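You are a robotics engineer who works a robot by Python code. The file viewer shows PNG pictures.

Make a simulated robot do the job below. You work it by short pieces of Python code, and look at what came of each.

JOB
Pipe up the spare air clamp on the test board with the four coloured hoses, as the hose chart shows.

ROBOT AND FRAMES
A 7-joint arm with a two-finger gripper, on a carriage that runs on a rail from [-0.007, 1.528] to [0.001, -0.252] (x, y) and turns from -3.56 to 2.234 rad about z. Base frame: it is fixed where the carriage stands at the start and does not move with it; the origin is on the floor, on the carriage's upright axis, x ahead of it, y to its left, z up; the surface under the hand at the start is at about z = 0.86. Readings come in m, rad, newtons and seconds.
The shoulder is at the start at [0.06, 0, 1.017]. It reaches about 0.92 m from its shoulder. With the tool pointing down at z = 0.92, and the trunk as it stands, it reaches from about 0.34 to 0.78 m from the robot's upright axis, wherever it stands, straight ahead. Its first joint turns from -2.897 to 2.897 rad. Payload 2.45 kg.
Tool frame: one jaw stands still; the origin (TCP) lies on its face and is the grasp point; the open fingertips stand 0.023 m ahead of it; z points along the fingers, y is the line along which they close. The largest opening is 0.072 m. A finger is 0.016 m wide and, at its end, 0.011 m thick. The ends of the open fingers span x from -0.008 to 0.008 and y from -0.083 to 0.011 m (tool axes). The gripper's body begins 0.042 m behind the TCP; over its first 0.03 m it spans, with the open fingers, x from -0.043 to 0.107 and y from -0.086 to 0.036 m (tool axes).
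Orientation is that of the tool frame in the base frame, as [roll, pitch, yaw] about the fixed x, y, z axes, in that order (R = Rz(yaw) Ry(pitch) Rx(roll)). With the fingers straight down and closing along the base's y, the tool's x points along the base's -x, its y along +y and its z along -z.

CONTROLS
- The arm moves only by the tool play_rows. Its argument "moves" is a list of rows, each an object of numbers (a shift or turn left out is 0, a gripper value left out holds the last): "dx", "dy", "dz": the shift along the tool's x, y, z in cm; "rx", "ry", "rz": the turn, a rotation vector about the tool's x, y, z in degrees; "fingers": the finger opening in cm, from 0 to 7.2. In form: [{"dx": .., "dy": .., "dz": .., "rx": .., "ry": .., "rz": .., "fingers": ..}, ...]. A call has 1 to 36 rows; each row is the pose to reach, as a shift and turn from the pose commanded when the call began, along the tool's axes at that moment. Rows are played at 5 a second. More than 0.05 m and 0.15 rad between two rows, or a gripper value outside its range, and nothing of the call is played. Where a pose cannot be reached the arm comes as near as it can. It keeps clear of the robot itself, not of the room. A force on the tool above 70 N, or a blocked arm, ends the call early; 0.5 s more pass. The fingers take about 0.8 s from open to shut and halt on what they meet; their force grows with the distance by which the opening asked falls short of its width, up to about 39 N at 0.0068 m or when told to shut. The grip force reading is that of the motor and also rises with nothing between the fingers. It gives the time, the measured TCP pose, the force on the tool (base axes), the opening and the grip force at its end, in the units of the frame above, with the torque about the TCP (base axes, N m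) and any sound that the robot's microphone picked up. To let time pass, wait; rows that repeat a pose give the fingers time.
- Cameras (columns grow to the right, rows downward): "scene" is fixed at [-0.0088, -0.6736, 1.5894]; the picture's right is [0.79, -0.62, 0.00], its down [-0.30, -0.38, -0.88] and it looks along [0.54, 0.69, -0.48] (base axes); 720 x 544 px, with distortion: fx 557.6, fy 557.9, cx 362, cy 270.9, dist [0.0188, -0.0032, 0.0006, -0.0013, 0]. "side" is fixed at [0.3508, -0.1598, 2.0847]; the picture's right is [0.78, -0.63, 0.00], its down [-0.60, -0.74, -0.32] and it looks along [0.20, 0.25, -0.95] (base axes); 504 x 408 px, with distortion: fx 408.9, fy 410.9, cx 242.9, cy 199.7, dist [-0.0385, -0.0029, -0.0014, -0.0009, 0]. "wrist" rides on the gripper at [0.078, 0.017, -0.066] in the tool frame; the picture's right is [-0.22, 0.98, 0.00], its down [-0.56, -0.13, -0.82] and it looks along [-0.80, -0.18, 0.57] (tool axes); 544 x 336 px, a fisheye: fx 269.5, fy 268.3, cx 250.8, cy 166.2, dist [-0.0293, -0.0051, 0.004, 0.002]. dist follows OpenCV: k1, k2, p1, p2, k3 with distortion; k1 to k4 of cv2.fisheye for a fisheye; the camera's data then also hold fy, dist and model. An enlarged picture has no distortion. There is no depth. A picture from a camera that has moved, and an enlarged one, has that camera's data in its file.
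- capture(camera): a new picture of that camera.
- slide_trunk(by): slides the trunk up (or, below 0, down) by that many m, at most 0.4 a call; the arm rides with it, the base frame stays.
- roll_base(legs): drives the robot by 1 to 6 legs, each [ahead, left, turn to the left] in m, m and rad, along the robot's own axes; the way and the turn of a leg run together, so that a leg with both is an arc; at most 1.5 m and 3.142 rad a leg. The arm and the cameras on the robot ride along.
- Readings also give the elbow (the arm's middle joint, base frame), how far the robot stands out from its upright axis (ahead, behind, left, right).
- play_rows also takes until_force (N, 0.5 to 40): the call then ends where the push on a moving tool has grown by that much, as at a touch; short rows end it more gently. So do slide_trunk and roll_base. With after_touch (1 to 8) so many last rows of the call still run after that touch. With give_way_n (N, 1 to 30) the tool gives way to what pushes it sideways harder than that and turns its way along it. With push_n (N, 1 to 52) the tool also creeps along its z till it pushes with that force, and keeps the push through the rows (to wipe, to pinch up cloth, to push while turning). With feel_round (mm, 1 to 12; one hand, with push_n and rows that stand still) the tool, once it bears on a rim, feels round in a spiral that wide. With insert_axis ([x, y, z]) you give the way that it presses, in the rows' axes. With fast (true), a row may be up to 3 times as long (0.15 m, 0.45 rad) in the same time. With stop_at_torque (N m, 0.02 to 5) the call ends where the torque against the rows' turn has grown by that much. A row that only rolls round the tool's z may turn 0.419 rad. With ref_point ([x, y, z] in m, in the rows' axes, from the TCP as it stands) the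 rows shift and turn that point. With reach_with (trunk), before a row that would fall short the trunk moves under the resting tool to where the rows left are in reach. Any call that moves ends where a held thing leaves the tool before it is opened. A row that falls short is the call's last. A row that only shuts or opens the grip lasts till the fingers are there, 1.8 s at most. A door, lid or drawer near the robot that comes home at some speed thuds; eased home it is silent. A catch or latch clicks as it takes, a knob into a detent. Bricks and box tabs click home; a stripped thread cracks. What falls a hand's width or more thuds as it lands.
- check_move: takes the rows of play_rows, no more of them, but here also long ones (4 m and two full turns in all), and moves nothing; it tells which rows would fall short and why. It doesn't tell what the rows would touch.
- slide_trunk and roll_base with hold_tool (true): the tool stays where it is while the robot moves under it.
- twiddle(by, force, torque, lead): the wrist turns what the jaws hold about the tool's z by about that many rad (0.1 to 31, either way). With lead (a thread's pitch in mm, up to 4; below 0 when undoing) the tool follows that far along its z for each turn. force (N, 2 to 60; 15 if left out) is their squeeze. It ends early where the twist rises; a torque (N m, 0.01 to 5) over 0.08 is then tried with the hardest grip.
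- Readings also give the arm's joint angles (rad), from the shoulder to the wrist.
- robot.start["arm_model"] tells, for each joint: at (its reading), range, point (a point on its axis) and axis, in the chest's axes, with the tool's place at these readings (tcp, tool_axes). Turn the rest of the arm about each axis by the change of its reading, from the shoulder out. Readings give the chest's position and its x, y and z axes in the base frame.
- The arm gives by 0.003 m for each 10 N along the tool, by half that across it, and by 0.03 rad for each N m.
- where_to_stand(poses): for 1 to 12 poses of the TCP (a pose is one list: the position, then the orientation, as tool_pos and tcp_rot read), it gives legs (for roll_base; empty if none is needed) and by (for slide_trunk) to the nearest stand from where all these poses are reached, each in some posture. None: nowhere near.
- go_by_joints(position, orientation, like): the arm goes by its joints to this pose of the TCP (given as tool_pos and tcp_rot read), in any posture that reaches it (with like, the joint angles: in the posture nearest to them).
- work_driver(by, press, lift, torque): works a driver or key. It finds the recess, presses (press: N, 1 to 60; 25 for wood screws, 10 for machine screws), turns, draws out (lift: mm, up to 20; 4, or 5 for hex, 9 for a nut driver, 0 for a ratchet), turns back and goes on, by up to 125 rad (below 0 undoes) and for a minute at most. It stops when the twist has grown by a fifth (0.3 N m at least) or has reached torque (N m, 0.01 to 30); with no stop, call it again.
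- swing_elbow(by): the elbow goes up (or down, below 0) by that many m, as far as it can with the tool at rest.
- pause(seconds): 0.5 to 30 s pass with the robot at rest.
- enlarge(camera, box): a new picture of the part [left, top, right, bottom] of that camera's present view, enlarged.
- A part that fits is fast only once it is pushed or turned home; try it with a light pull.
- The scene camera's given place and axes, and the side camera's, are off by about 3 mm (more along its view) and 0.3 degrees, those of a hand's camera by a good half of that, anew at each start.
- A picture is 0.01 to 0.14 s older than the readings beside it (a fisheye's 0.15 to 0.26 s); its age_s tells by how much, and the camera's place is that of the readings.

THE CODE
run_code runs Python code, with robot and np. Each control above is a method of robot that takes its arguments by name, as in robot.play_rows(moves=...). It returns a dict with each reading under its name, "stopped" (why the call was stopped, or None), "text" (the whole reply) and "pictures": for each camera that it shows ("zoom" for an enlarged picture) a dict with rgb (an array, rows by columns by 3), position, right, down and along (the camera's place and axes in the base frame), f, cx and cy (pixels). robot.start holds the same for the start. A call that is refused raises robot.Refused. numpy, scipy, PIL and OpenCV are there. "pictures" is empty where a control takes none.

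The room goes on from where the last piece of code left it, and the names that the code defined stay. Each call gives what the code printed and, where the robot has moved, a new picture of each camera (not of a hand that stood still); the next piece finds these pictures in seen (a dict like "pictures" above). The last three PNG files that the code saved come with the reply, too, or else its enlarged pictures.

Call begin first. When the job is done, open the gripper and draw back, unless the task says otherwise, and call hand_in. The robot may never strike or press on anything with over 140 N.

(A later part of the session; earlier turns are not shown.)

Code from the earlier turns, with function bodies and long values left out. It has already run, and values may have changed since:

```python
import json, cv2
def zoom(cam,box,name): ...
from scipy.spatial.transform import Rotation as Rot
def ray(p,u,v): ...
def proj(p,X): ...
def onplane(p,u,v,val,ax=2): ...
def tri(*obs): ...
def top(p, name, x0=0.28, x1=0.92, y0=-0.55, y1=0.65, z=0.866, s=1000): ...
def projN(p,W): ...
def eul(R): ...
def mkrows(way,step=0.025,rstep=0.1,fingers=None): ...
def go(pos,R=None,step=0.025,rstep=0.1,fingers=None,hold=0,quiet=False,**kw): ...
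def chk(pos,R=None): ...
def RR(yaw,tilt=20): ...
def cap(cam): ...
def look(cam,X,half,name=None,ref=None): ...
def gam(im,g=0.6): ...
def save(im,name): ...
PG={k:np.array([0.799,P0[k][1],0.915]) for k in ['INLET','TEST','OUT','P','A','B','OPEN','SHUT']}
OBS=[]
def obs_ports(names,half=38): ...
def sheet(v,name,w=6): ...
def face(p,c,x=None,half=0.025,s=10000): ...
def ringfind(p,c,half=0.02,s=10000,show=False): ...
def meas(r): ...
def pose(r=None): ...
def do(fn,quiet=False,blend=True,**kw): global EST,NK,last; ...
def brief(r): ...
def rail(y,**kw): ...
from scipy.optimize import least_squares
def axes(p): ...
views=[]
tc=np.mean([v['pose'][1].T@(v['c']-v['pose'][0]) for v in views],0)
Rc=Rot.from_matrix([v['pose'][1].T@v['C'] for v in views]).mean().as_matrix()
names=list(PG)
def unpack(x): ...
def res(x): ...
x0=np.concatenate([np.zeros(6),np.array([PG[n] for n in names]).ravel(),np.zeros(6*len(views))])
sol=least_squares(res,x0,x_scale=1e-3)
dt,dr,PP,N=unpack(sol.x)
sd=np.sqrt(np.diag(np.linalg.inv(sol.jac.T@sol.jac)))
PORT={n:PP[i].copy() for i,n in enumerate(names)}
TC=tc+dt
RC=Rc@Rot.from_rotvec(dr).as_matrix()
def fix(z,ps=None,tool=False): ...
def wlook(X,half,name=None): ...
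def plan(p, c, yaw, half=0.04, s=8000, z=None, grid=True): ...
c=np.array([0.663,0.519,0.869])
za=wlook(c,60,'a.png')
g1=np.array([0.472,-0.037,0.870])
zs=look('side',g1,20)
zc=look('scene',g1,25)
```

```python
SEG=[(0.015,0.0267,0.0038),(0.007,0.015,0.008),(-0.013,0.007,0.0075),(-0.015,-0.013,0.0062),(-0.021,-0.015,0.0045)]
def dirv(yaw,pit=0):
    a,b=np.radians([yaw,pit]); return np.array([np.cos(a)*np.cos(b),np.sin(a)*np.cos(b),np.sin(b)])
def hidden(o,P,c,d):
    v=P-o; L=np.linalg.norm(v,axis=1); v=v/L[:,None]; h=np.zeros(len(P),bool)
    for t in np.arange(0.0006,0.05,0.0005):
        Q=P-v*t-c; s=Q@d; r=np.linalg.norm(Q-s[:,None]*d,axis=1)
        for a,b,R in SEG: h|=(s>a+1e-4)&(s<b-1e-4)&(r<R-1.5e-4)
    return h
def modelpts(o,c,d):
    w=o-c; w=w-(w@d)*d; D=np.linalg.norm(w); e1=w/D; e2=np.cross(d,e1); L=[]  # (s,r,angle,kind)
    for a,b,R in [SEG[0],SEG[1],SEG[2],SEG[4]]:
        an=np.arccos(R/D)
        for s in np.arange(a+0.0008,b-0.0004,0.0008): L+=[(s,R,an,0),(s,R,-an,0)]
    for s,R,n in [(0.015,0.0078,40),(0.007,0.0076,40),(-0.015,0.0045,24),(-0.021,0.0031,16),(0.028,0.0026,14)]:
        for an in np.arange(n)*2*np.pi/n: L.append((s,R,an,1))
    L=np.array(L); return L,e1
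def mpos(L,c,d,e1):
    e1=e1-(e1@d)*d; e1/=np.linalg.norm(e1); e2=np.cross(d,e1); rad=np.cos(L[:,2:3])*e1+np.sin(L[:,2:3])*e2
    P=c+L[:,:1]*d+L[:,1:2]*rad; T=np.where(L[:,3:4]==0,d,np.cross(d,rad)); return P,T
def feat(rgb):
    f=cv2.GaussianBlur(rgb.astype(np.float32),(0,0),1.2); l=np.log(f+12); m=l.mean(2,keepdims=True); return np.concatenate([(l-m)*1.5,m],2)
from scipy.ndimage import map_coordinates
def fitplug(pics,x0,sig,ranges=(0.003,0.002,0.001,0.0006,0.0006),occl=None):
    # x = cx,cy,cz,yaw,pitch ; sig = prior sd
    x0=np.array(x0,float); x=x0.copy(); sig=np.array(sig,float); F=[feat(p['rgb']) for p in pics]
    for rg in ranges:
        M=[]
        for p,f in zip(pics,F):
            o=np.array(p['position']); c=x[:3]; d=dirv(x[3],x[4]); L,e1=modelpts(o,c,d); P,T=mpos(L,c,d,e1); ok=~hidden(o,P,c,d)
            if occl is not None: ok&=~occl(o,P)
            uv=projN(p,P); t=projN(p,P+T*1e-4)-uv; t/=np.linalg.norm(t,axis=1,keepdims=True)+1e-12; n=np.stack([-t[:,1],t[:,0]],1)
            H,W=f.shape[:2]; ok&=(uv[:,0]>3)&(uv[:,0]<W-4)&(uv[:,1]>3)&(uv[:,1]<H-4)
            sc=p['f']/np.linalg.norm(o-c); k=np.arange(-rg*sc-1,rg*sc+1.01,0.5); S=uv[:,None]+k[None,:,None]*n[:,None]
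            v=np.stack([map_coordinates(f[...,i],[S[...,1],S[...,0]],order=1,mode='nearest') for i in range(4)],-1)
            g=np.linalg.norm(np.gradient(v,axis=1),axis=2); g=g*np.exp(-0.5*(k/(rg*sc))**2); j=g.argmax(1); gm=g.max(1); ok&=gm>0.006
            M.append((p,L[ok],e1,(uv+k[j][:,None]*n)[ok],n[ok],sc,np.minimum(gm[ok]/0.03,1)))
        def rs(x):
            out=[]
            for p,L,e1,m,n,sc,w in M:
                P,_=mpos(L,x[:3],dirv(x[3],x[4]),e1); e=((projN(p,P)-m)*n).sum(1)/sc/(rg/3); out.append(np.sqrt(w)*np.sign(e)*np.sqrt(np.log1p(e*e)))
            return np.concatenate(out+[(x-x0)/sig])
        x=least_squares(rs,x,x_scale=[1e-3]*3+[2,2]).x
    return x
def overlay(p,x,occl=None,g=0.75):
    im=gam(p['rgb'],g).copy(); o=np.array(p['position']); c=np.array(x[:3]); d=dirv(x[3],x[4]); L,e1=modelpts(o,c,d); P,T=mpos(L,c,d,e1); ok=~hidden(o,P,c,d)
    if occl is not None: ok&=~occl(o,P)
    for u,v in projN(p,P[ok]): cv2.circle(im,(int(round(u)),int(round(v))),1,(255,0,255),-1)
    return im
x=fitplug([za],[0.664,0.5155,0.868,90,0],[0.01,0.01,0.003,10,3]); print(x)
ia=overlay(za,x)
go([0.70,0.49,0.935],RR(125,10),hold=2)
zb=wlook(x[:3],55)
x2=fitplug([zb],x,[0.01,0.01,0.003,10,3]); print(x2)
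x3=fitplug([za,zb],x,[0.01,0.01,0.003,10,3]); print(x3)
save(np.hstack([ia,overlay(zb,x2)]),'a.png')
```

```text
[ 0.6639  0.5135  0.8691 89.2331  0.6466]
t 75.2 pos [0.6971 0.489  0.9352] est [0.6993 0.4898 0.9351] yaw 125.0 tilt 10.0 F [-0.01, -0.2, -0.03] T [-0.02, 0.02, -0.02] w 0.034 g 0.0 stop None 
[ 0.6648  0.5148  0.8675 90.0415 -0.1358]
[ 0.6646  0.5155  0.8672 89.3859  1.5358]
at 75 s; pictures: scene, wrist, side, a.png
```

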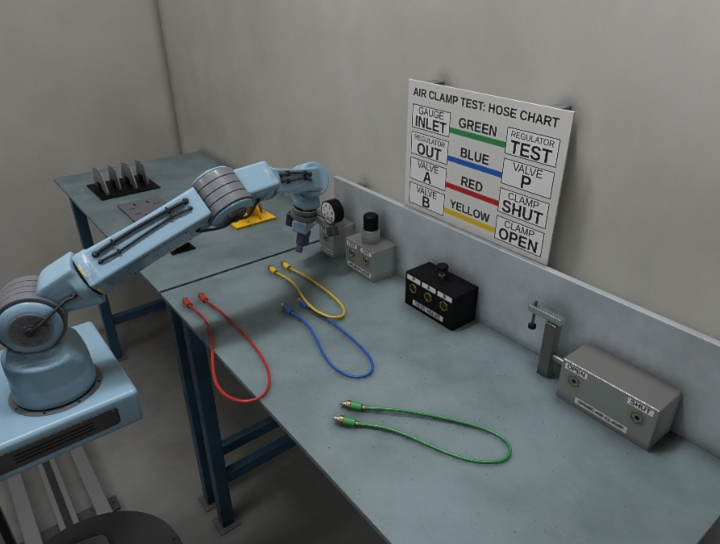

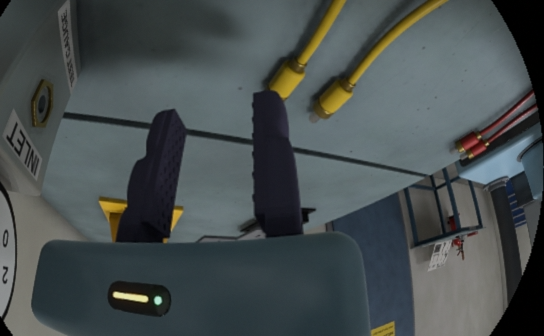

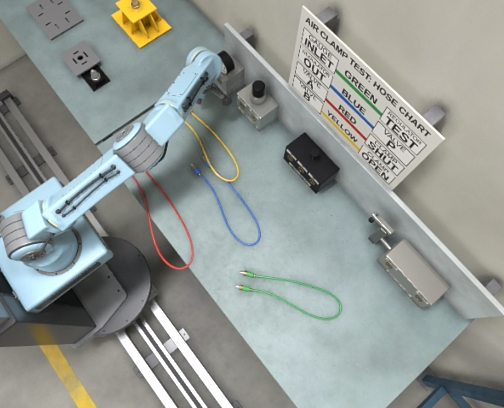

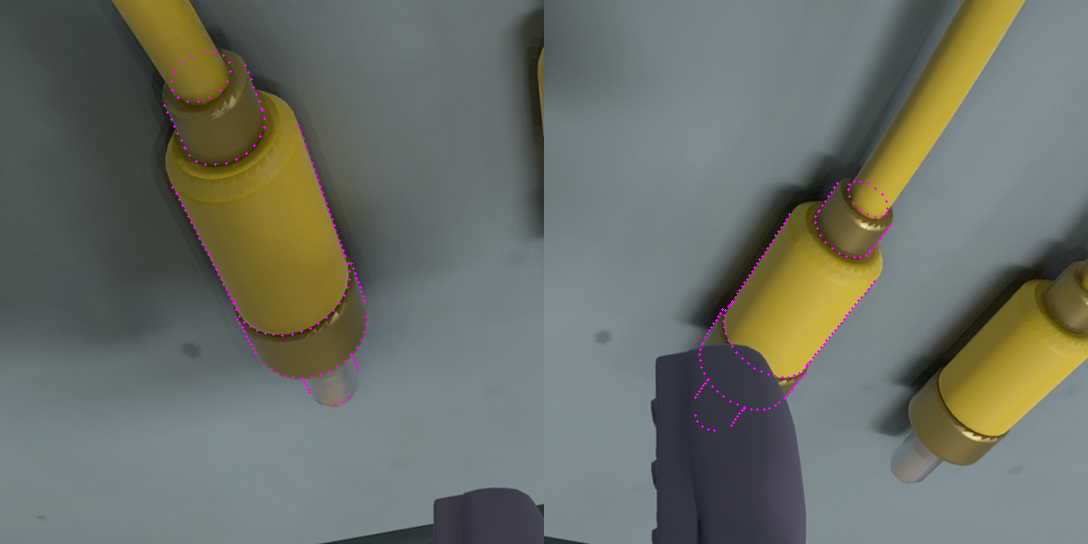

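```python
ZG=0.0187
def grasp_pose(x,clear=0.0025,tilt=20,s=-0.0045):
    R=RR(x[3],tilt); G=np.array([x[0],x[1],x[2]])+s*dirv(x[3]); return G+(0.0075+clear)*R[:,1]-ZG*R[:,2],R
def mkoccl(ps,w):
    p,R=ps
    def f(o,P):
        o=(o-p)@R; P=(P-p)@R; v=o-P; v/=np.linalg.norm(v,axis=1,keepdims=True); h=np.zeros(len(P),bool)
        for t in np.arange(0.0,0.13,0.001):
            Q=P+v*t; fz=(np.abs(Q[:,0])<0.0092)&(Q[:,2]<0.0242)&(Q[:,2]>-0.05)
            h|=fz&(((Q[:,1]>-0.0012)&(Q[:,1]<0.015))|((Q[:,1]<-w+0.0012)&(Q[:,1]>-w-0.015)))
            h|=(Q[:,2]<-0.042)&(Q[:,2]>-0.09)&(np.abs(Q[:,0])<0.028)&(Q[:,1]>-0.088)&(Q[:,1]<0.038)
        return h
    return f
xp=np.array([0.6645,0.515,0.868,89.5,0])
p,R=grasp_pose(xp)
go(p+[0,0,0.04],R,fingers=3.0)
go(p+[0,0,0.022],R,hold=2)
z=wlook(xp[:3],60); oc=mkoccl(pose(),0.03); x=fitplug([z],xp,[0.01,0.01,0.001,10,2],occl=oc); print(x); ia=overlay(z,x,oc)
xp=np.array([x[0],x[1],0.868,x[3],0]); p,R=grasp_pose(xp)
go(p+[0,0,0.005],R,step=0.006,hold=1,until_force=4)
z=wlook(xp[:3],60); oc=mkoccl(pose(),0.03); x=fitplug([z],xp,[0.01,0.01,0.001,10,2],occl=oc); print(x)
save(np.hstack([ia,overlay(z,x,oc)]),'a.png')
zs=look('scene',xp[:3]+[0,0,0.015],30,'b.png')
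```

```text
t 77.1 pos [0.6547 0.5055 0.9265] est [0.6545 0.5045 0.9258] yaw 89.2 tilt 19.8 F [0.4, -0.3, -0.5] T [0.04, -0.01, -0.03] w 0.0297 g 0.0 stop None 
t 77.7 pos [0.6547 0.5052 0.9072] est [0.6545 0.5044 0.9075] yaw 89.3 tilt 19.8 F [0.17, -0.05, -0.83] T [-0.03, 0.02, 0.01] w 0.0297 g 0.0 stop None 
[ 0.6638  0.5131  0.8688 89.1638  0.645 ]
t 78.8 pos [0.6543 0.5037 0.8891] est [0.6538 0.5027 0.8902] yaw 89.2 tilt 19.8 F [1.1, -0.2, 0.5] T [0.0, 0.0, -0.05] w 0.0297 g 0.1 stop None 
[ 0.6646  0.5143  0.8671 89.3854  1.0058]
at 79 s; pictures: scene, wrist, side, a.png, b.png
```

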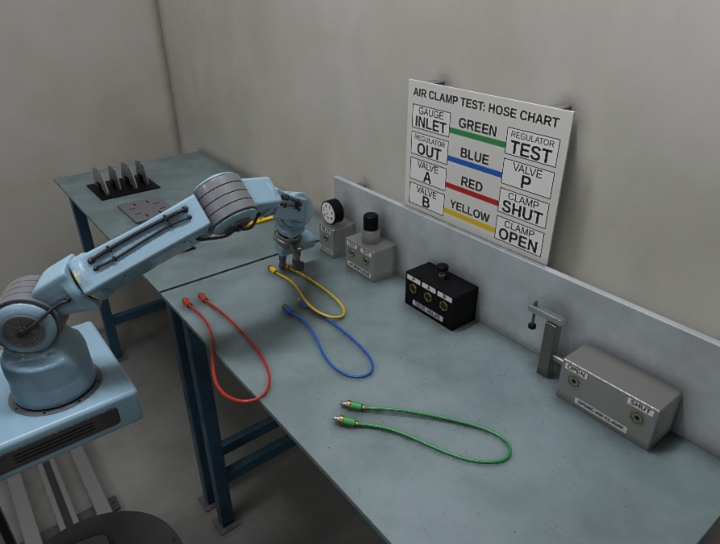

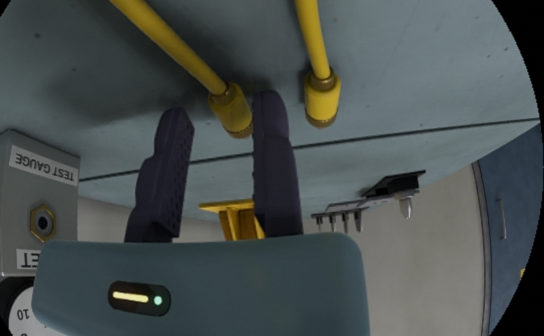

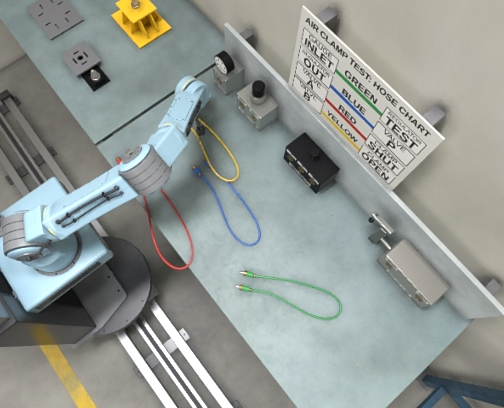

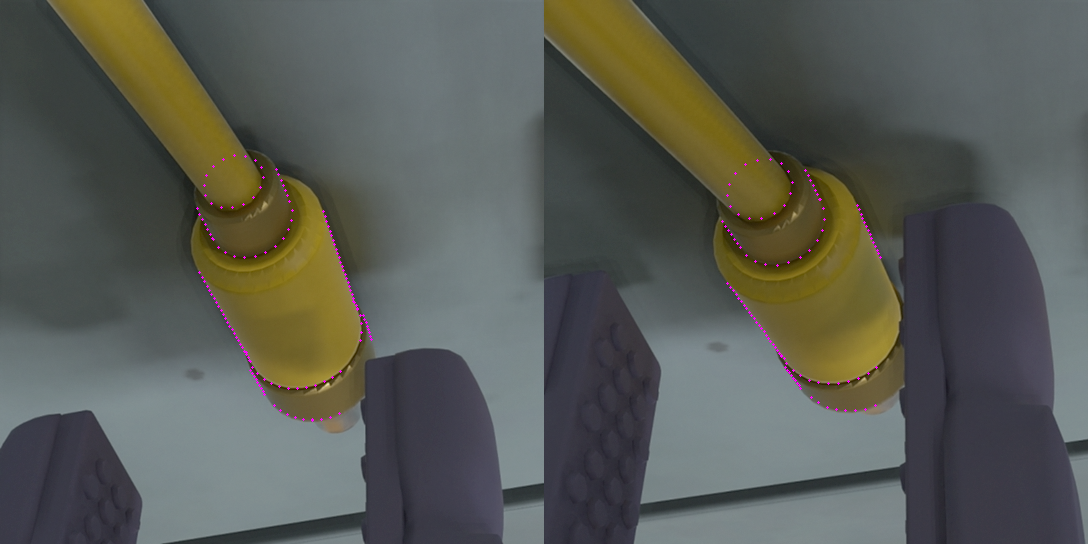

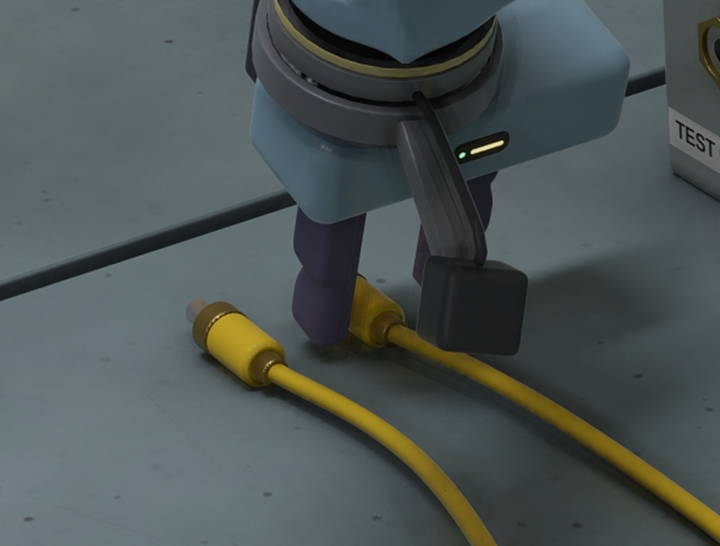

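```python
xp=np.array([0.6643,0.514,0.868,89.3,0]); p,R=grasp_pose(xp,clear=0.002); print(p)
for zz in (0.887,0.8855,0.8845,0.8835,0.8825,0.8815):
    r=go([p[0],p[1],zz],R,hold=3)
    if r['mean force'][2]>1.5: break
print(r['text'])
pt=pose()[0]; r=go([p[0],p[1],zz+0.002],R,hold=3)
```

```text
[0.6547 0.5032 0.8856]
t 79.7 pos [0.6537 0.5047 0.8862] est [0.6544 0.5036 0.8868] yaw 89.2 tilt 19.8 F [-0.12, 0.1, 0.1] T [0.0, 0.0, 0.01] w 0.0297 g 0.1 stop None 
t 80.6 pos [0.6539 0.504  0.8847] est [0.6545 0.5034 0.8853] yaw 89.2 tilt 19.8 F [-0.49, 0.1, 0.1] T [0.03, -0.01, 0.03] w 0.0297 g 0.1 stop None 
t 81.5 pos [0.6539 0.504  0.8848] est [0.6545 0.5034 0.8846] yaw 89.2 tilt 19.8 F [0.28, 0.21, -0.06] T [0.02, 0.01, 0.01] w 0.0297 g 0.1 stop None 
t 82.6 pos [0.6549 0.5033 0.8851] est [0.6547 0.5032 0.8839] yaw 89.2 tilt 19.8 F [-1.48, 0.33, 1.75] T [0.01, 0.06, 0.01] w 0.0297 g 0.1 stop None 
time: 82.6
tool_pos: [0.6549, 0.5033, 0.8851]
tcp_rot: [-3.141, 0.346, -1.584]
force: [-2.4, 0.4, 3.0]
mean force: [-1.48, 0.33, 1.75]
wrist_torque: [0.01, 0.06, 0.01]
gripper_width: 0.0297
grasp_force: 0.1
joint angles: [0.433, 1.089, 0.946, 1.454, -0.887, 1.035, -1.311]
elbow: [0.4094, 0.2705, 1.1863]
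joints allow a turn about the tool's z of: [6.283, -1.745]
trunk travel left (down, up): [-0.5, 0.09]
robot x, y, heading: [-0.0, 0.3991, -0.0]
stands out: [0.735, 0.228, 1.342, 0.858]
chest position: [-0.0032, 0.3962, 1.0158]
chest axes: [[1.0, 0.0047, 0.0002], [-0.0047, 1.0, -0.0001], [-0.0002, 0.0001, 1.0]]
t 83.4 pos [0.6557 0.5038 0.885 ] est [0.6549 0.5034 0.8854] yaw 89.2 tilt 19.8 F [0.16, 0.25, 0.55] T [-0.01, -0.04, 0.0] w 0.0297 g 0.2 stop None
at 83 s; pictures: scene, wrist, side
```

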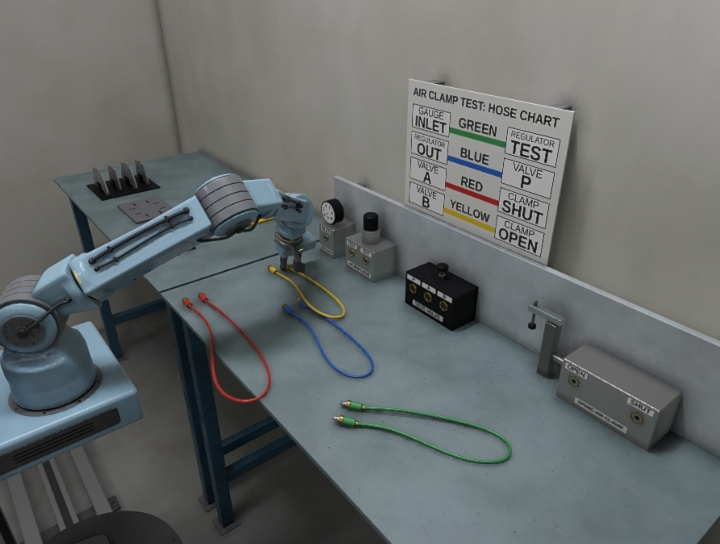

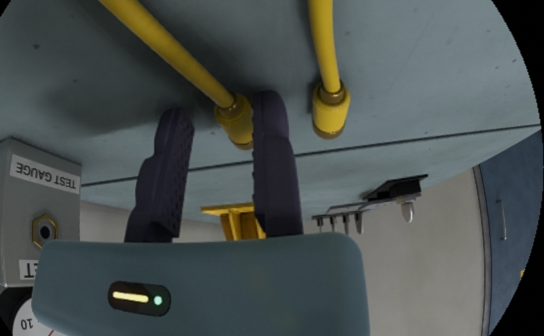

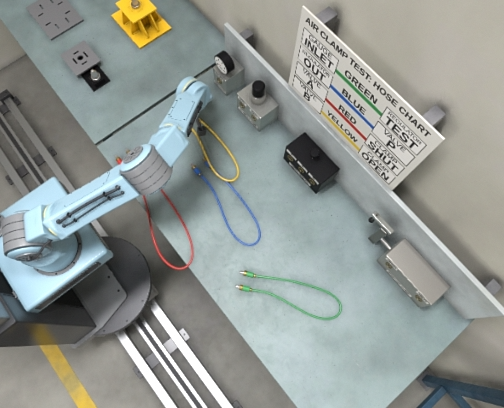

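```python
def grip(w,n=1,**kw): return do(robot.play_rows,moves=[dict(fingers=w)]*n,blend=False,**kw)
GT=np.array([0,-0.0075,ZG]); DT=np.array([-np.cos(np.radians(20)),0,np.sin(np.radians(20))])
def inhand(show=True):
    # plug pose in a nominal hand frame (yaw 0, tilt 20, TCP at origin)
    R=RR(0); ps=(np.zeros(3),R); c=R@(GT+0.0045*DT)
    w=fix(cap('wrist'),ps); z=fix(look('wrist',c,50,ref=w),ps); oc=mkoccl(ps,0.015)
    x=fitplug([z],[c[0],c[1],c[2],0,0],[0.004,0.0003,0.003,0.7,8],occl=oc)
    print('inhand',x,'nominal',c,'tip',x[:3]+0.028*dirv(x[3],x[4]))
    return x,overlay(z,x,oc)
p,R=pose(); go(p-0.0015*R[:,1],R,hold=1)
grip(0); grip(0,2)
h0,i0=inhand()
p,R=pose(); go(p+[0,0,0.05],R,step=0.012,hold=2)
h1,i1=inhand(); save(np.hstack([i0,i1]),'a.png')
zs=look('scene',pose()[0]+[0.007,0,-0.015],30,'b.png')
```

```text
t 83.9 pos [0.6562 0.5026 0.886 ] est [0.6564 0.5032 0.8855] yaw 89.2 tilt 19.8 F [-0.8, -0.8, -0.6] T [0.02, -0.06, -0.02] w 0.0297 g 0.0 stop None 
t 84.7 pos [0.6566 0.5024 0.886 ] est [0.6564 0.5032 0.8855] yaw 89.3 tilt 20.3 F [0.22, -0.53, 0.35] T [0.0, 0.0, -0.01] w 0.0135 g 38.8 stop None 
t 85.2 pos [0.6566 0.5024 0.886 ] est [0.6564 0.5032 0.8855] yaw 89.3 tilt 20.3 F [0.16, 0.04, 0.43] T [-0.01, 0.02, 0.04] w 0.0132 g 38.6 stop None 
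inhand [ 0.0139 -0.0069 -0.0174 -0.2479  0.3246] nominal [ 0.0109 -0.0075 -0.0176] tip [ 0.0419 -0.0071 -0.0172]
t 86.7 pos [0.6564 0.5019 0.9348] est [0.6564 0.5028 0.9353] yaw 89.3 tilt 20.3 F [0.03, 0.05, -0.09] T [-0.04, -0.01, 0.01] w 0.0132 g 38.9 stop None 
inhand [ 0.0137 -0.0069 -0.0173 -0.2441  0.3964] nominal [ 0.0109 -0.0075 -0.0176] tip [ 0.0417 -0.007  -0.0171]
at 87 s; pictures: scene, wrist, side, a.png, b.png
```

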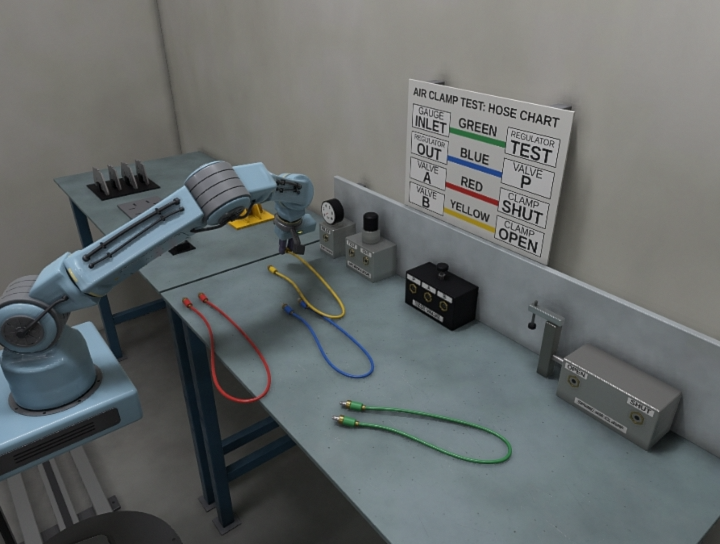

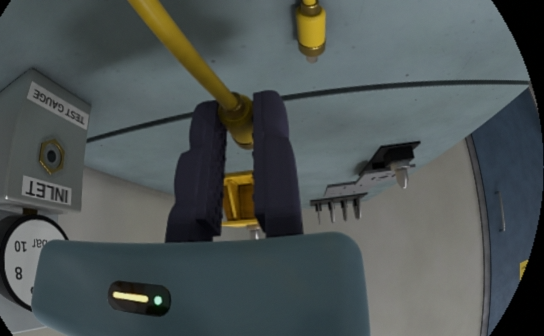

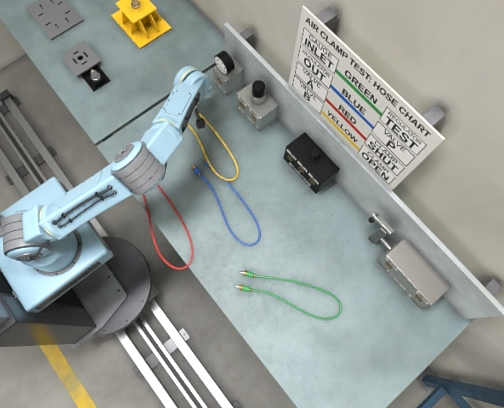

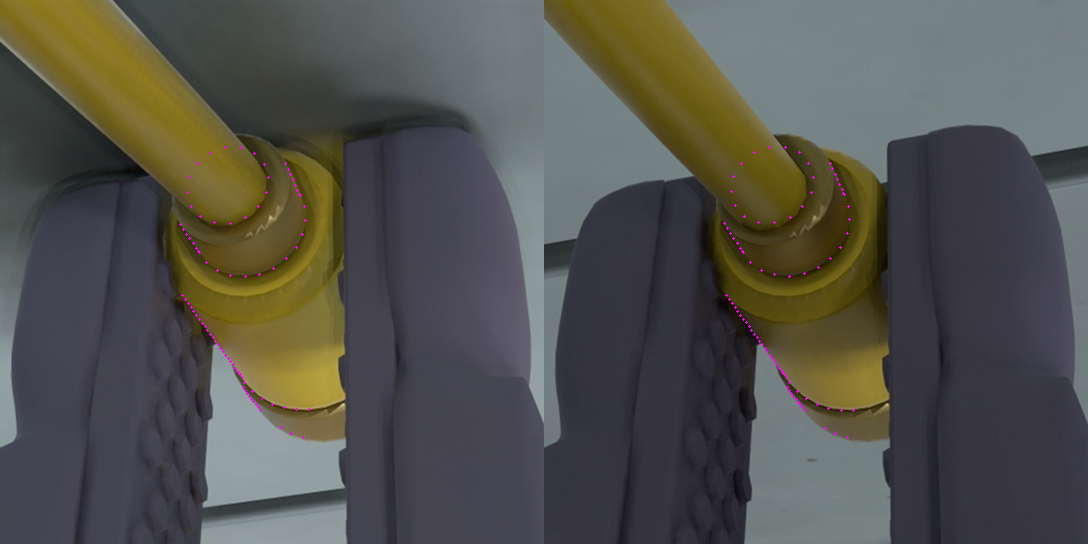

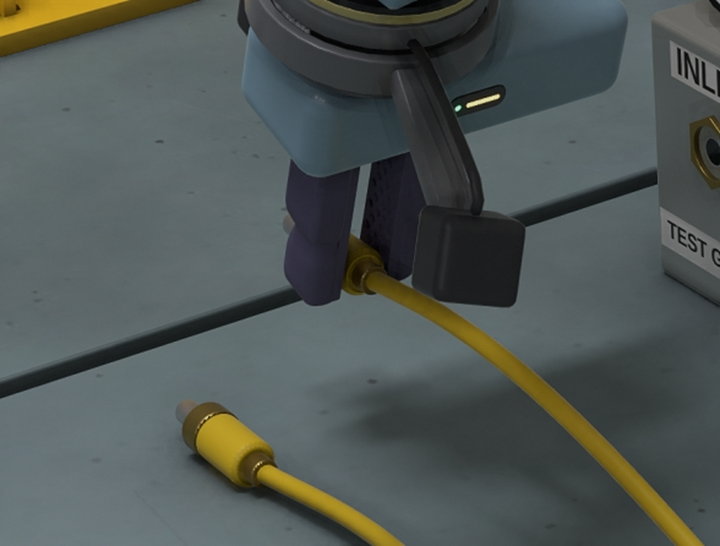

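```python
go([0.67,0.47,1.03],RR(75),step=0.02)
go([0.72,0.32,1.08],RR(10),step=0.02)
go([0.72,0.25,1.08],RR(0),step=0.02)
rail(0.15)
```

```text
t 88.4 pos [0.6692 0.4682 1.03  ] est [0.6696 0.4691 1.03  ] yaw 75.4 tilt 20.4 F [0.4, -0.3, -0.6] T [-0.01, 0.01, -0.02] w 0.0132 g 39.0 stop None 
t 91.3 pos [0.7188 0.3198 1.0796] est [0.7194 0.3199 1.0798] yaw 10.1 tilt 19.9 F [0.3, 0.9, -0.4] T [-0.02, -0.01, -0.01] w 0.0132 g 38.5 stop None 
t 92.6 pos [0.7204 0.2483 1.0786] est [0.7201 0.2494 1.0795] yaw -0.2 tilt 19.9 F [0.1, -0.4, 0.3] T [0.0, 0.02, -0.02] w 0.0132 g 38.8 stop None 
t 94.8 pos [ 0.7196 -0.0124  1.0789] est [ 0.7196 -0.0124  1.0789] yaw -0.7 tilt 20.0 F [-0.8, 0.2, -0.4] T [0.0, -0.05, 0.01] w 0.0132 g 39.1 stop None 
base [-0.0006, 0.1381, 0.004]
at 95 s; pictures: scene, wrist, side
```

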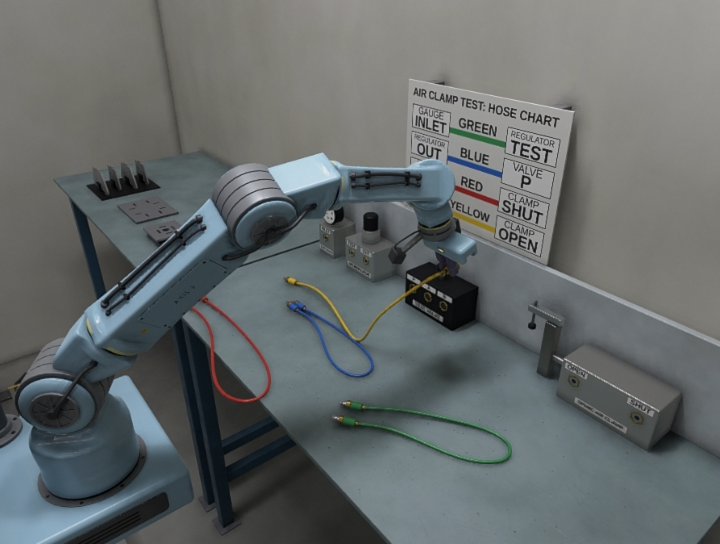

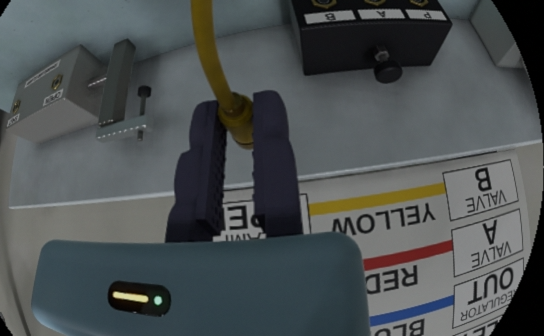

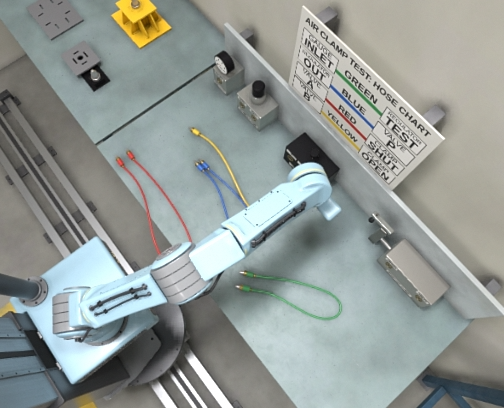

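```python
rail(-0.13)
go([0.72,-0.272,1.0],RR(0),step=0.02,hold=2)
def tops(name='a.png'):
    a=top(cap('scene'),None); b=top(cap('side'),None); save(np.vstack([a,b]),name)
tops()
```

```text
t 97.1 pos [ 0.722  -0.2798  1.0786] est [ 0.722  -0.2798  1.0786] yaw -0.3 tilt 20.1 F [-0.7, 0.1, 0.4] T [-0.01, 0.03, -0.02] w 0.0132 g 39.2 stop None 
base [0.0013, -0.132, 0.009]
t 98.4 pos [ 0.72   -0.2724  1.0019] est [ 0.72   -0.2722  1.001 ] yaw -0.3 tilt 20.1 F [-0.01, 0.09, -0.03] T [0.03, 0.01, -0.03] w 0.0132 g 39.3 stop None
at 101 s; pictures: scene, wrist, side, a.png
```

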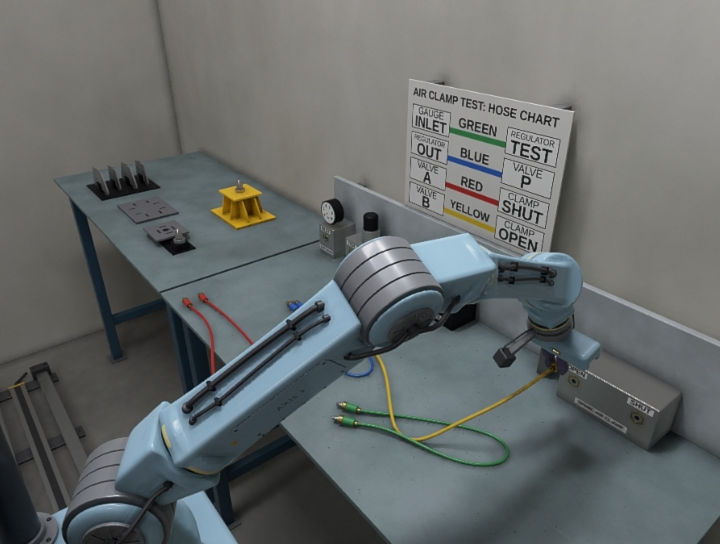

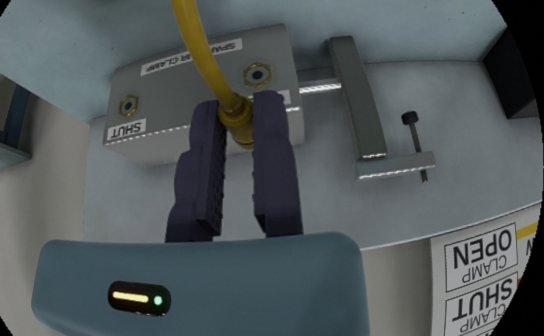

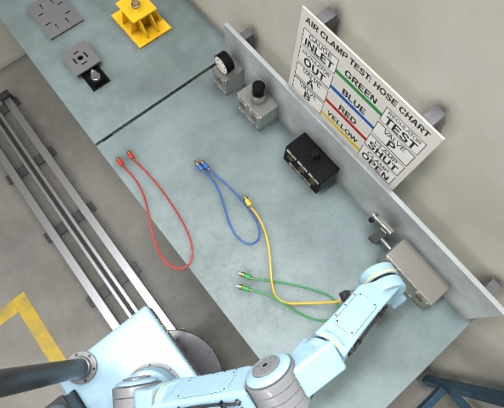

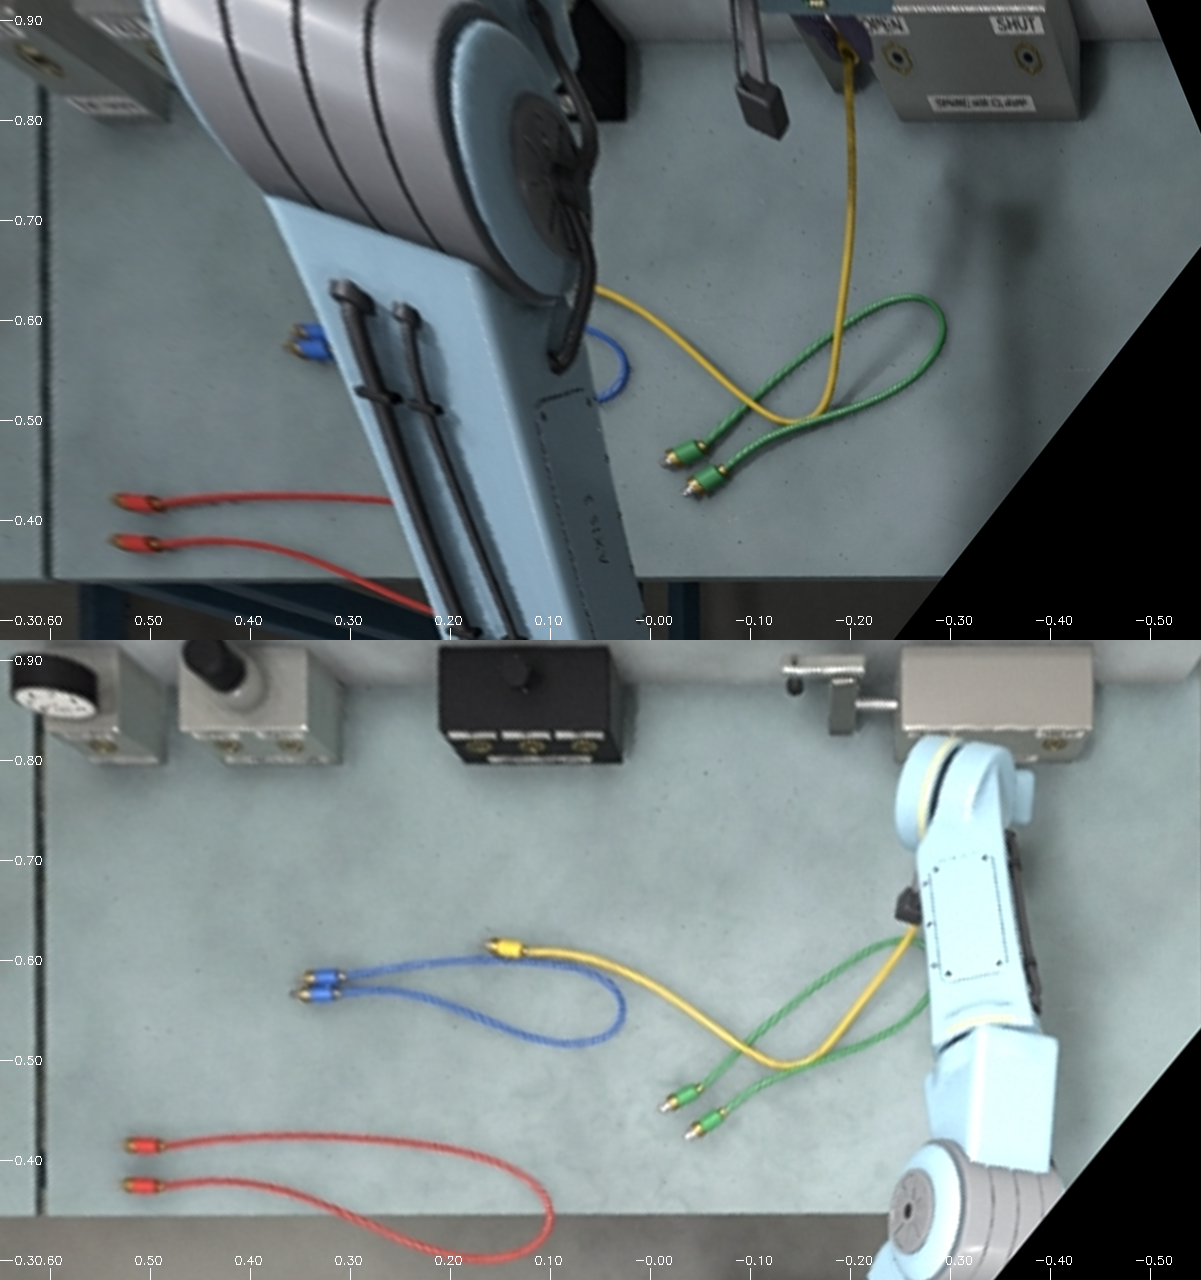

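```python
BY=0.24
def portfix(n):
    z=wlook(PORT[n],38); X,s,vis=ringfind(z,PORT[n]); print('port',n,'seen-offset mm',(X-PORT[n])*1000,'score %.2f'%s); return X,s,vis
def pre_pose(X,h,gap):
    R=RR(BY,20+h[4]*0); R=Rot.from_euler('z',BY,degrees=True).as_matrix()@Rot.from_euler('y',h[4],degrees=True).as_matrix()
    tip=h[:3]+0.028*dirv(h[3],h[4])
    return X-gap*dirv(BY)-R@tip, R@RR(0)
h,i1=inhand()
p,R=pre_pose(PORT['OPEN'],h,0.012)
go(p+[0,0,0.04],R,step=0.015,hold=2); X1,s,v1=portfix('OPEN')
go(p+[0,0,0.028],R,step=0.015,hold=2); X2,s,v2=portfix('OPEN')
save(np.hstack([v1,v2]),'a.png')
```

```text
inhand [ 0.0101 -0.0075 -0.0188 -0.5187 -1.3182] nominal [ 0.0109 -0.0075 -0.0176] tip [ 0.0381 -0.0078 -0.0194]
t 101.7 pos [ 0.7481 -0.2704  0.9731] est [ 0.7481 -0.2708  0.9733] yaw 0.2 tilt 21.4 F [-0.07, 0.31, -0.39] T [0.01, -0.01, 0.03] w 0.0132 g 38.7 stop None 
port OPEN seen-offset mm [ 0.   -0.15  0.65] score 0.51
t 102.9 pos [ 0.7483 -0.2717  0.9606] est [ 0.7481 -0.2712  0.9612] yaw 0.2 tilt 21.4 F [0.08, 0.06, -0.7] T [0.04, 0.01, -0.01] w 0.0132 g 39.4 stop None 
port OPEN seen-offset mm [ 0.   -2.05 -4.65] score 0.10
at 103 s; pictures: scene, wrist, side, a.png
```

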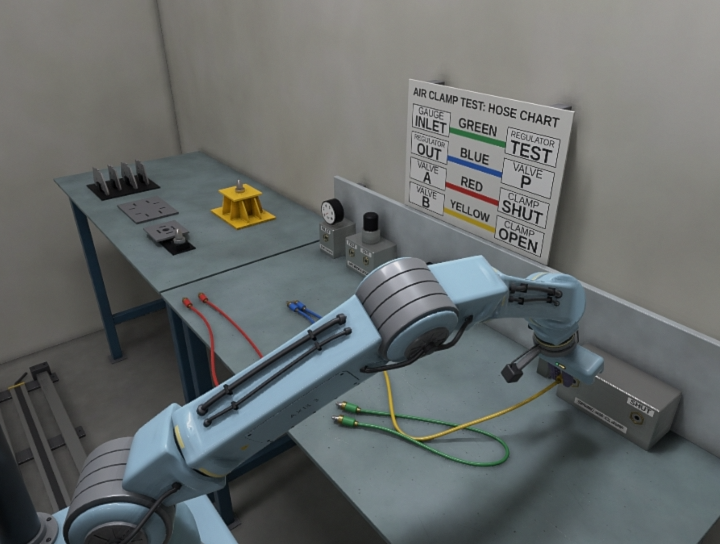

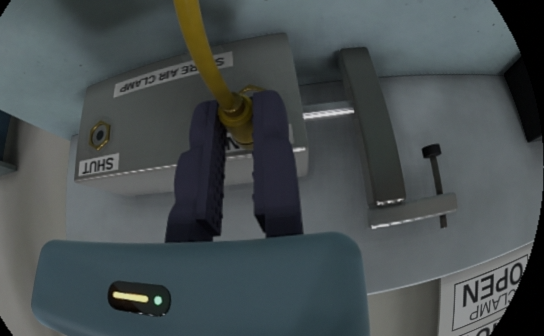

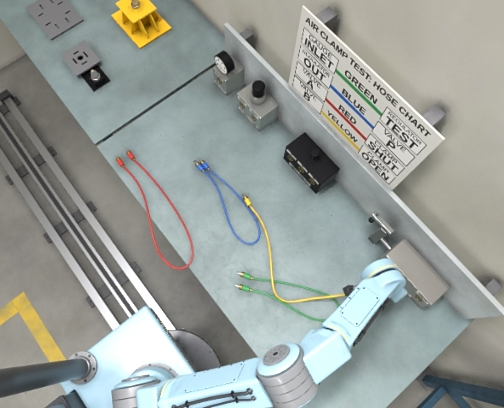

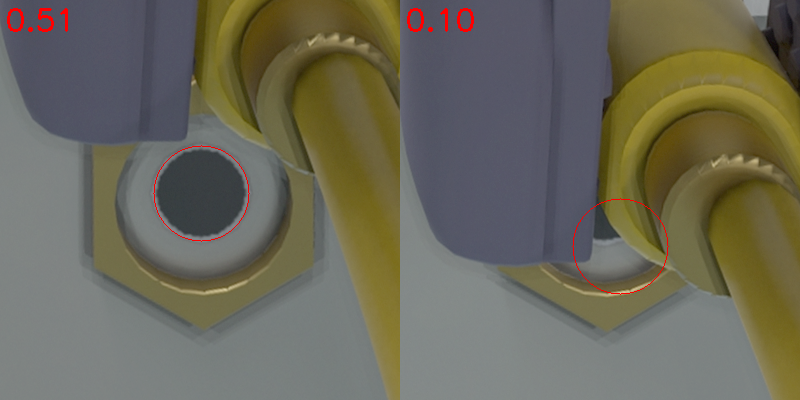

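```python
h2,i2=inhand(); save(np.hstack([i0,i1,i2]),'a.png')
p,R=pre_pose(PORT['OPEN'],np.array([0.012,-0.007,-0.0177,0,0]),0.006)
go(p,R,step=0.01,hold=2)
zs=look('scene',PORT['OPEN']+[-0.012,0,0.0],18,'b.png')
zw=wlook(PORT['OPEN']-[0.015,0,0],45,'c.png')
```

```text
inhand [ 0.0106 -0.0072 -0.0174  0.5368  4.6173] nominal [ 0.0109 -0.0075 -0.0176] tip [ 0.0385 -0.0069 -0.0151]
t 104.0 pos [ 0.753  -0.2717  0.9333] est [ 0.7527 -0.2718  0.9328] yaw 0.6 tilt 20.2 F [-0.04, 0.36, -0.55] T [0.0, 0.01, -0.02] w 0.0132 g 39.0 stop None
at 104 s; pictures: scene, wrist, side, a.png, b.png, c.png
```

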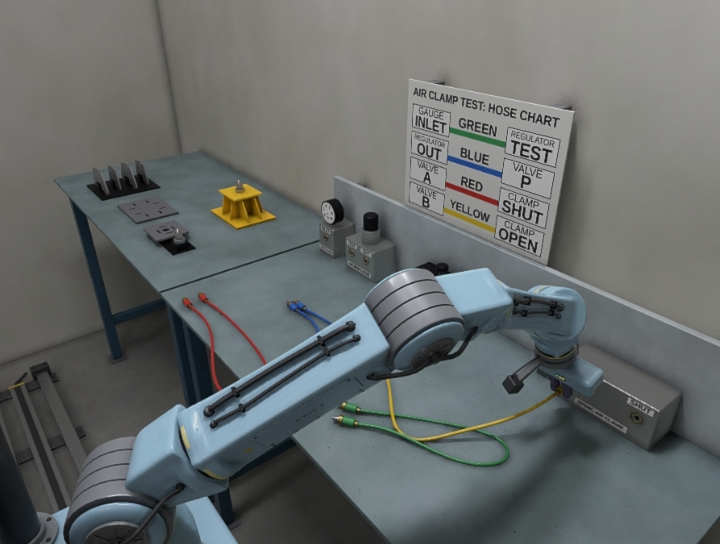

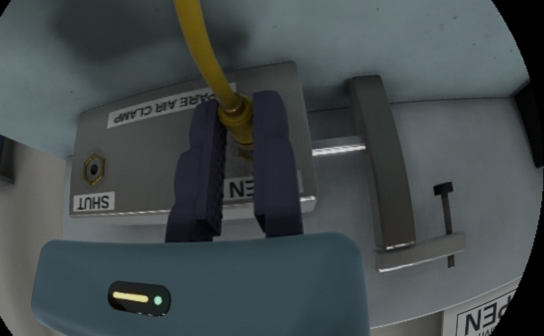

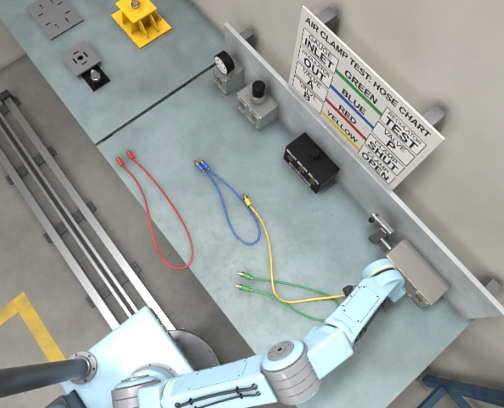

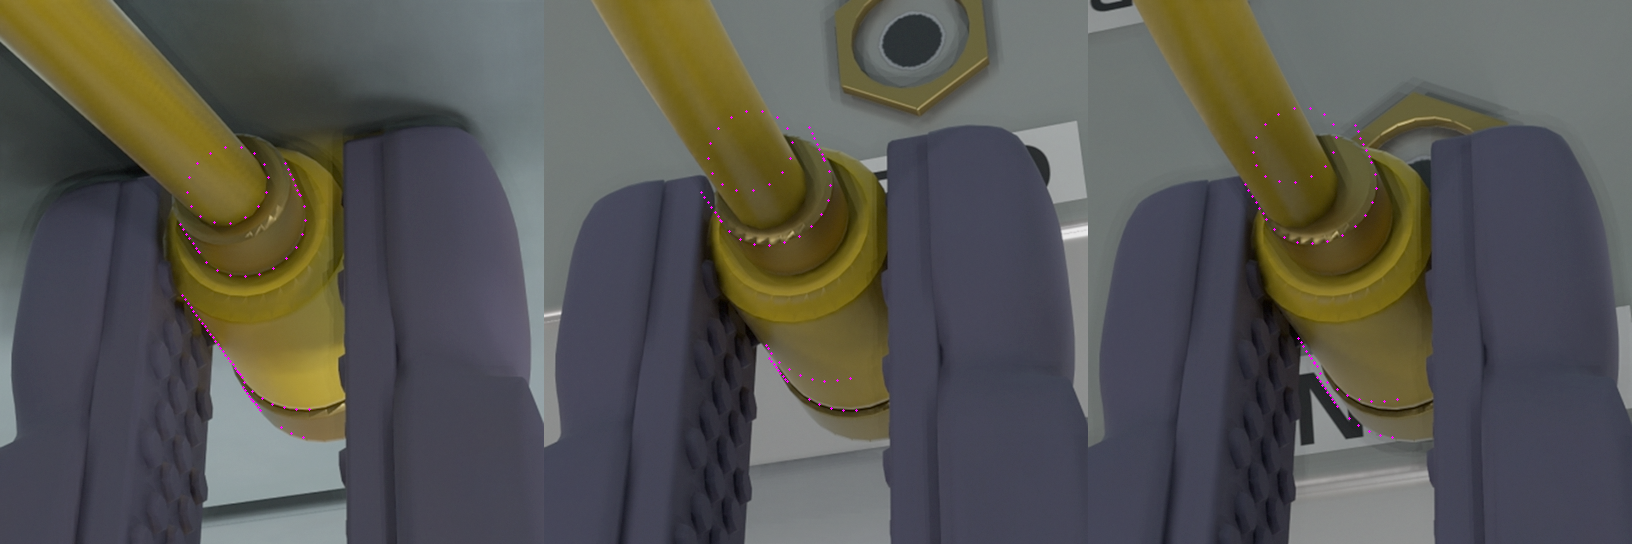

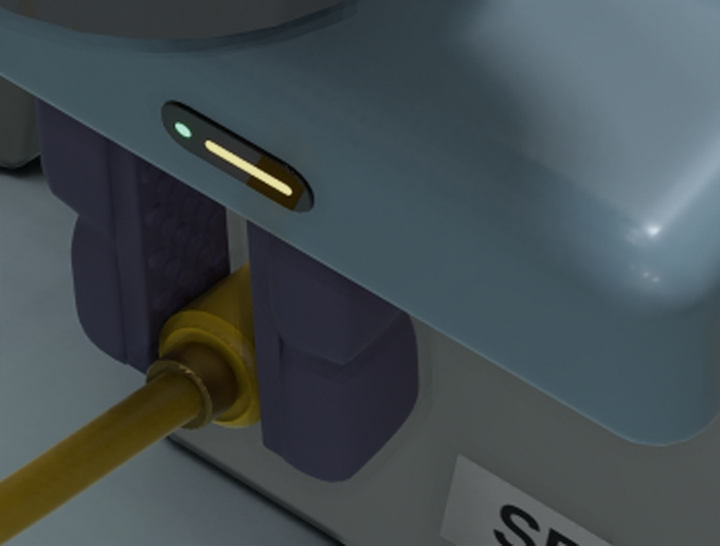

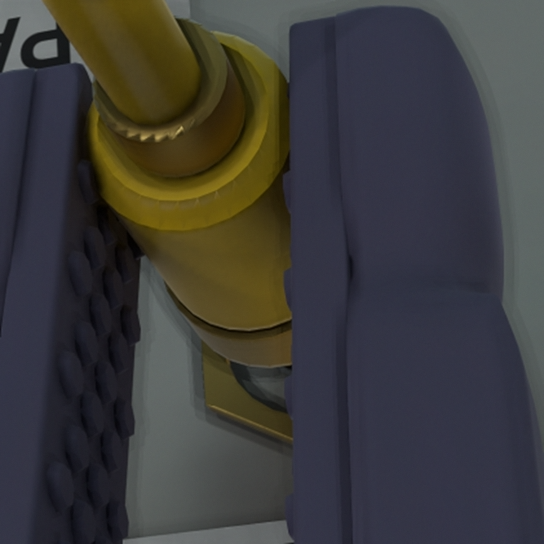

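```python
def modelpts(o,c,d):
    w=o-c; w=w-(w@d)*d; D=np.linalg.norm(w); e1=w/D; e2=np.cross(d,e1); L=[]
    for a,b,R in [SEG[0],SEG[1],SEG[2],SEG[4]]:
        an=np.arccos(R/D)
        for s in np.arange(a+0.0008,b-0.0004,0.0008): L+=[(s,R,an,0),(s,R,-an,0)]
    for s,R,n in [(0.015,0.0078,90),(0.0071,0.0076,90),(-0.015,0.0045,40),(-0.021,0.0031,30),(0.028,0.0026,14)]:
        for an in np.arange(n)*2*np.pi/n:
            if s==-0.021 and np.cos(an)<0.3: continue
            L.append((s,R,an,1))
    return np.array(L),e1
def mkoccl(ps,w,m=0.0003):
    p,R=ps
    def f(o,P):
        o=(o-p)@R; P=(P-p)@R; v=o-P; v/=np.linalg.norm(v,axis=1,keepdims=True); h=np.zeros(len(P),bool)
        for t in np.arange(0.0,0.13,0.001):
            Q=P+v*t; fz=(np.abs(Q[:,0])<0.008+m)&(Q[:,2]<0.023+m)&(Q[:,2]>-0.05)
            h|=fz&(((Q[:,1]>-m)&(Q[:,1]<0.015))|((Q[:,1]<-w+m)&(Q[:,1]>-w-0.015)))
            h|=(Q[:,2]<-0.042)&(Q[:,2]>-0.09)&(np.abs(Q[:,0])<0.028)&(Q[:,1]>-0.088)&(Q[:,1]<0.038)
        return h
    return f
ps=(np.zeros(3),RR(0)); w=fix(cap('wrist'),ps); z=fix(look('wrist',[0.008,-0.005,-0.008],60,ref=w),ps); oc=mkoccl(ps,0.0135)
x=fitplug([z],h1,[0.004,0.002,0.003,0.7,8],ranges=(0.001,0.0006,0.0004,0.0004),occl=oc); print(x)
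im=overlay(z,x,oc); im=cv2.resize(im,None,fx=2,fy=2,interpolation=cv2.INTER_CUBIC)
def line(im,p,A,B,col,k=2):
    a,b=projN(p,np.array([A,B]))*k+(k-1)/2; cv2.line(im,tuple(int(round(t)) for t in a),tuple(int(round(t)) for t in b),col,1,cv2.LINE_AA)
R=RR(0)
for y in (0,-0.0132):
    C=[R@np.array(q) for q in [(0.008,y,-0.02),(0.008,y,0.023),(-0.008,y,0.023),(-0.008,y,-0.02)]]
    for a,b in zip(C[:-1],C[1:]): line(im,z,a,b,(0,255,0))
line(im,z,R@np.array([0.008,0,0.023]),R@np.array([0.008,0.011,0.023]),(0,255,255))
save(im,'a.png')
```

```text
[ 0.013  -0.0067 -0.017  -0.1797 -0.3165]
at 104 s; pictures: a.png
```

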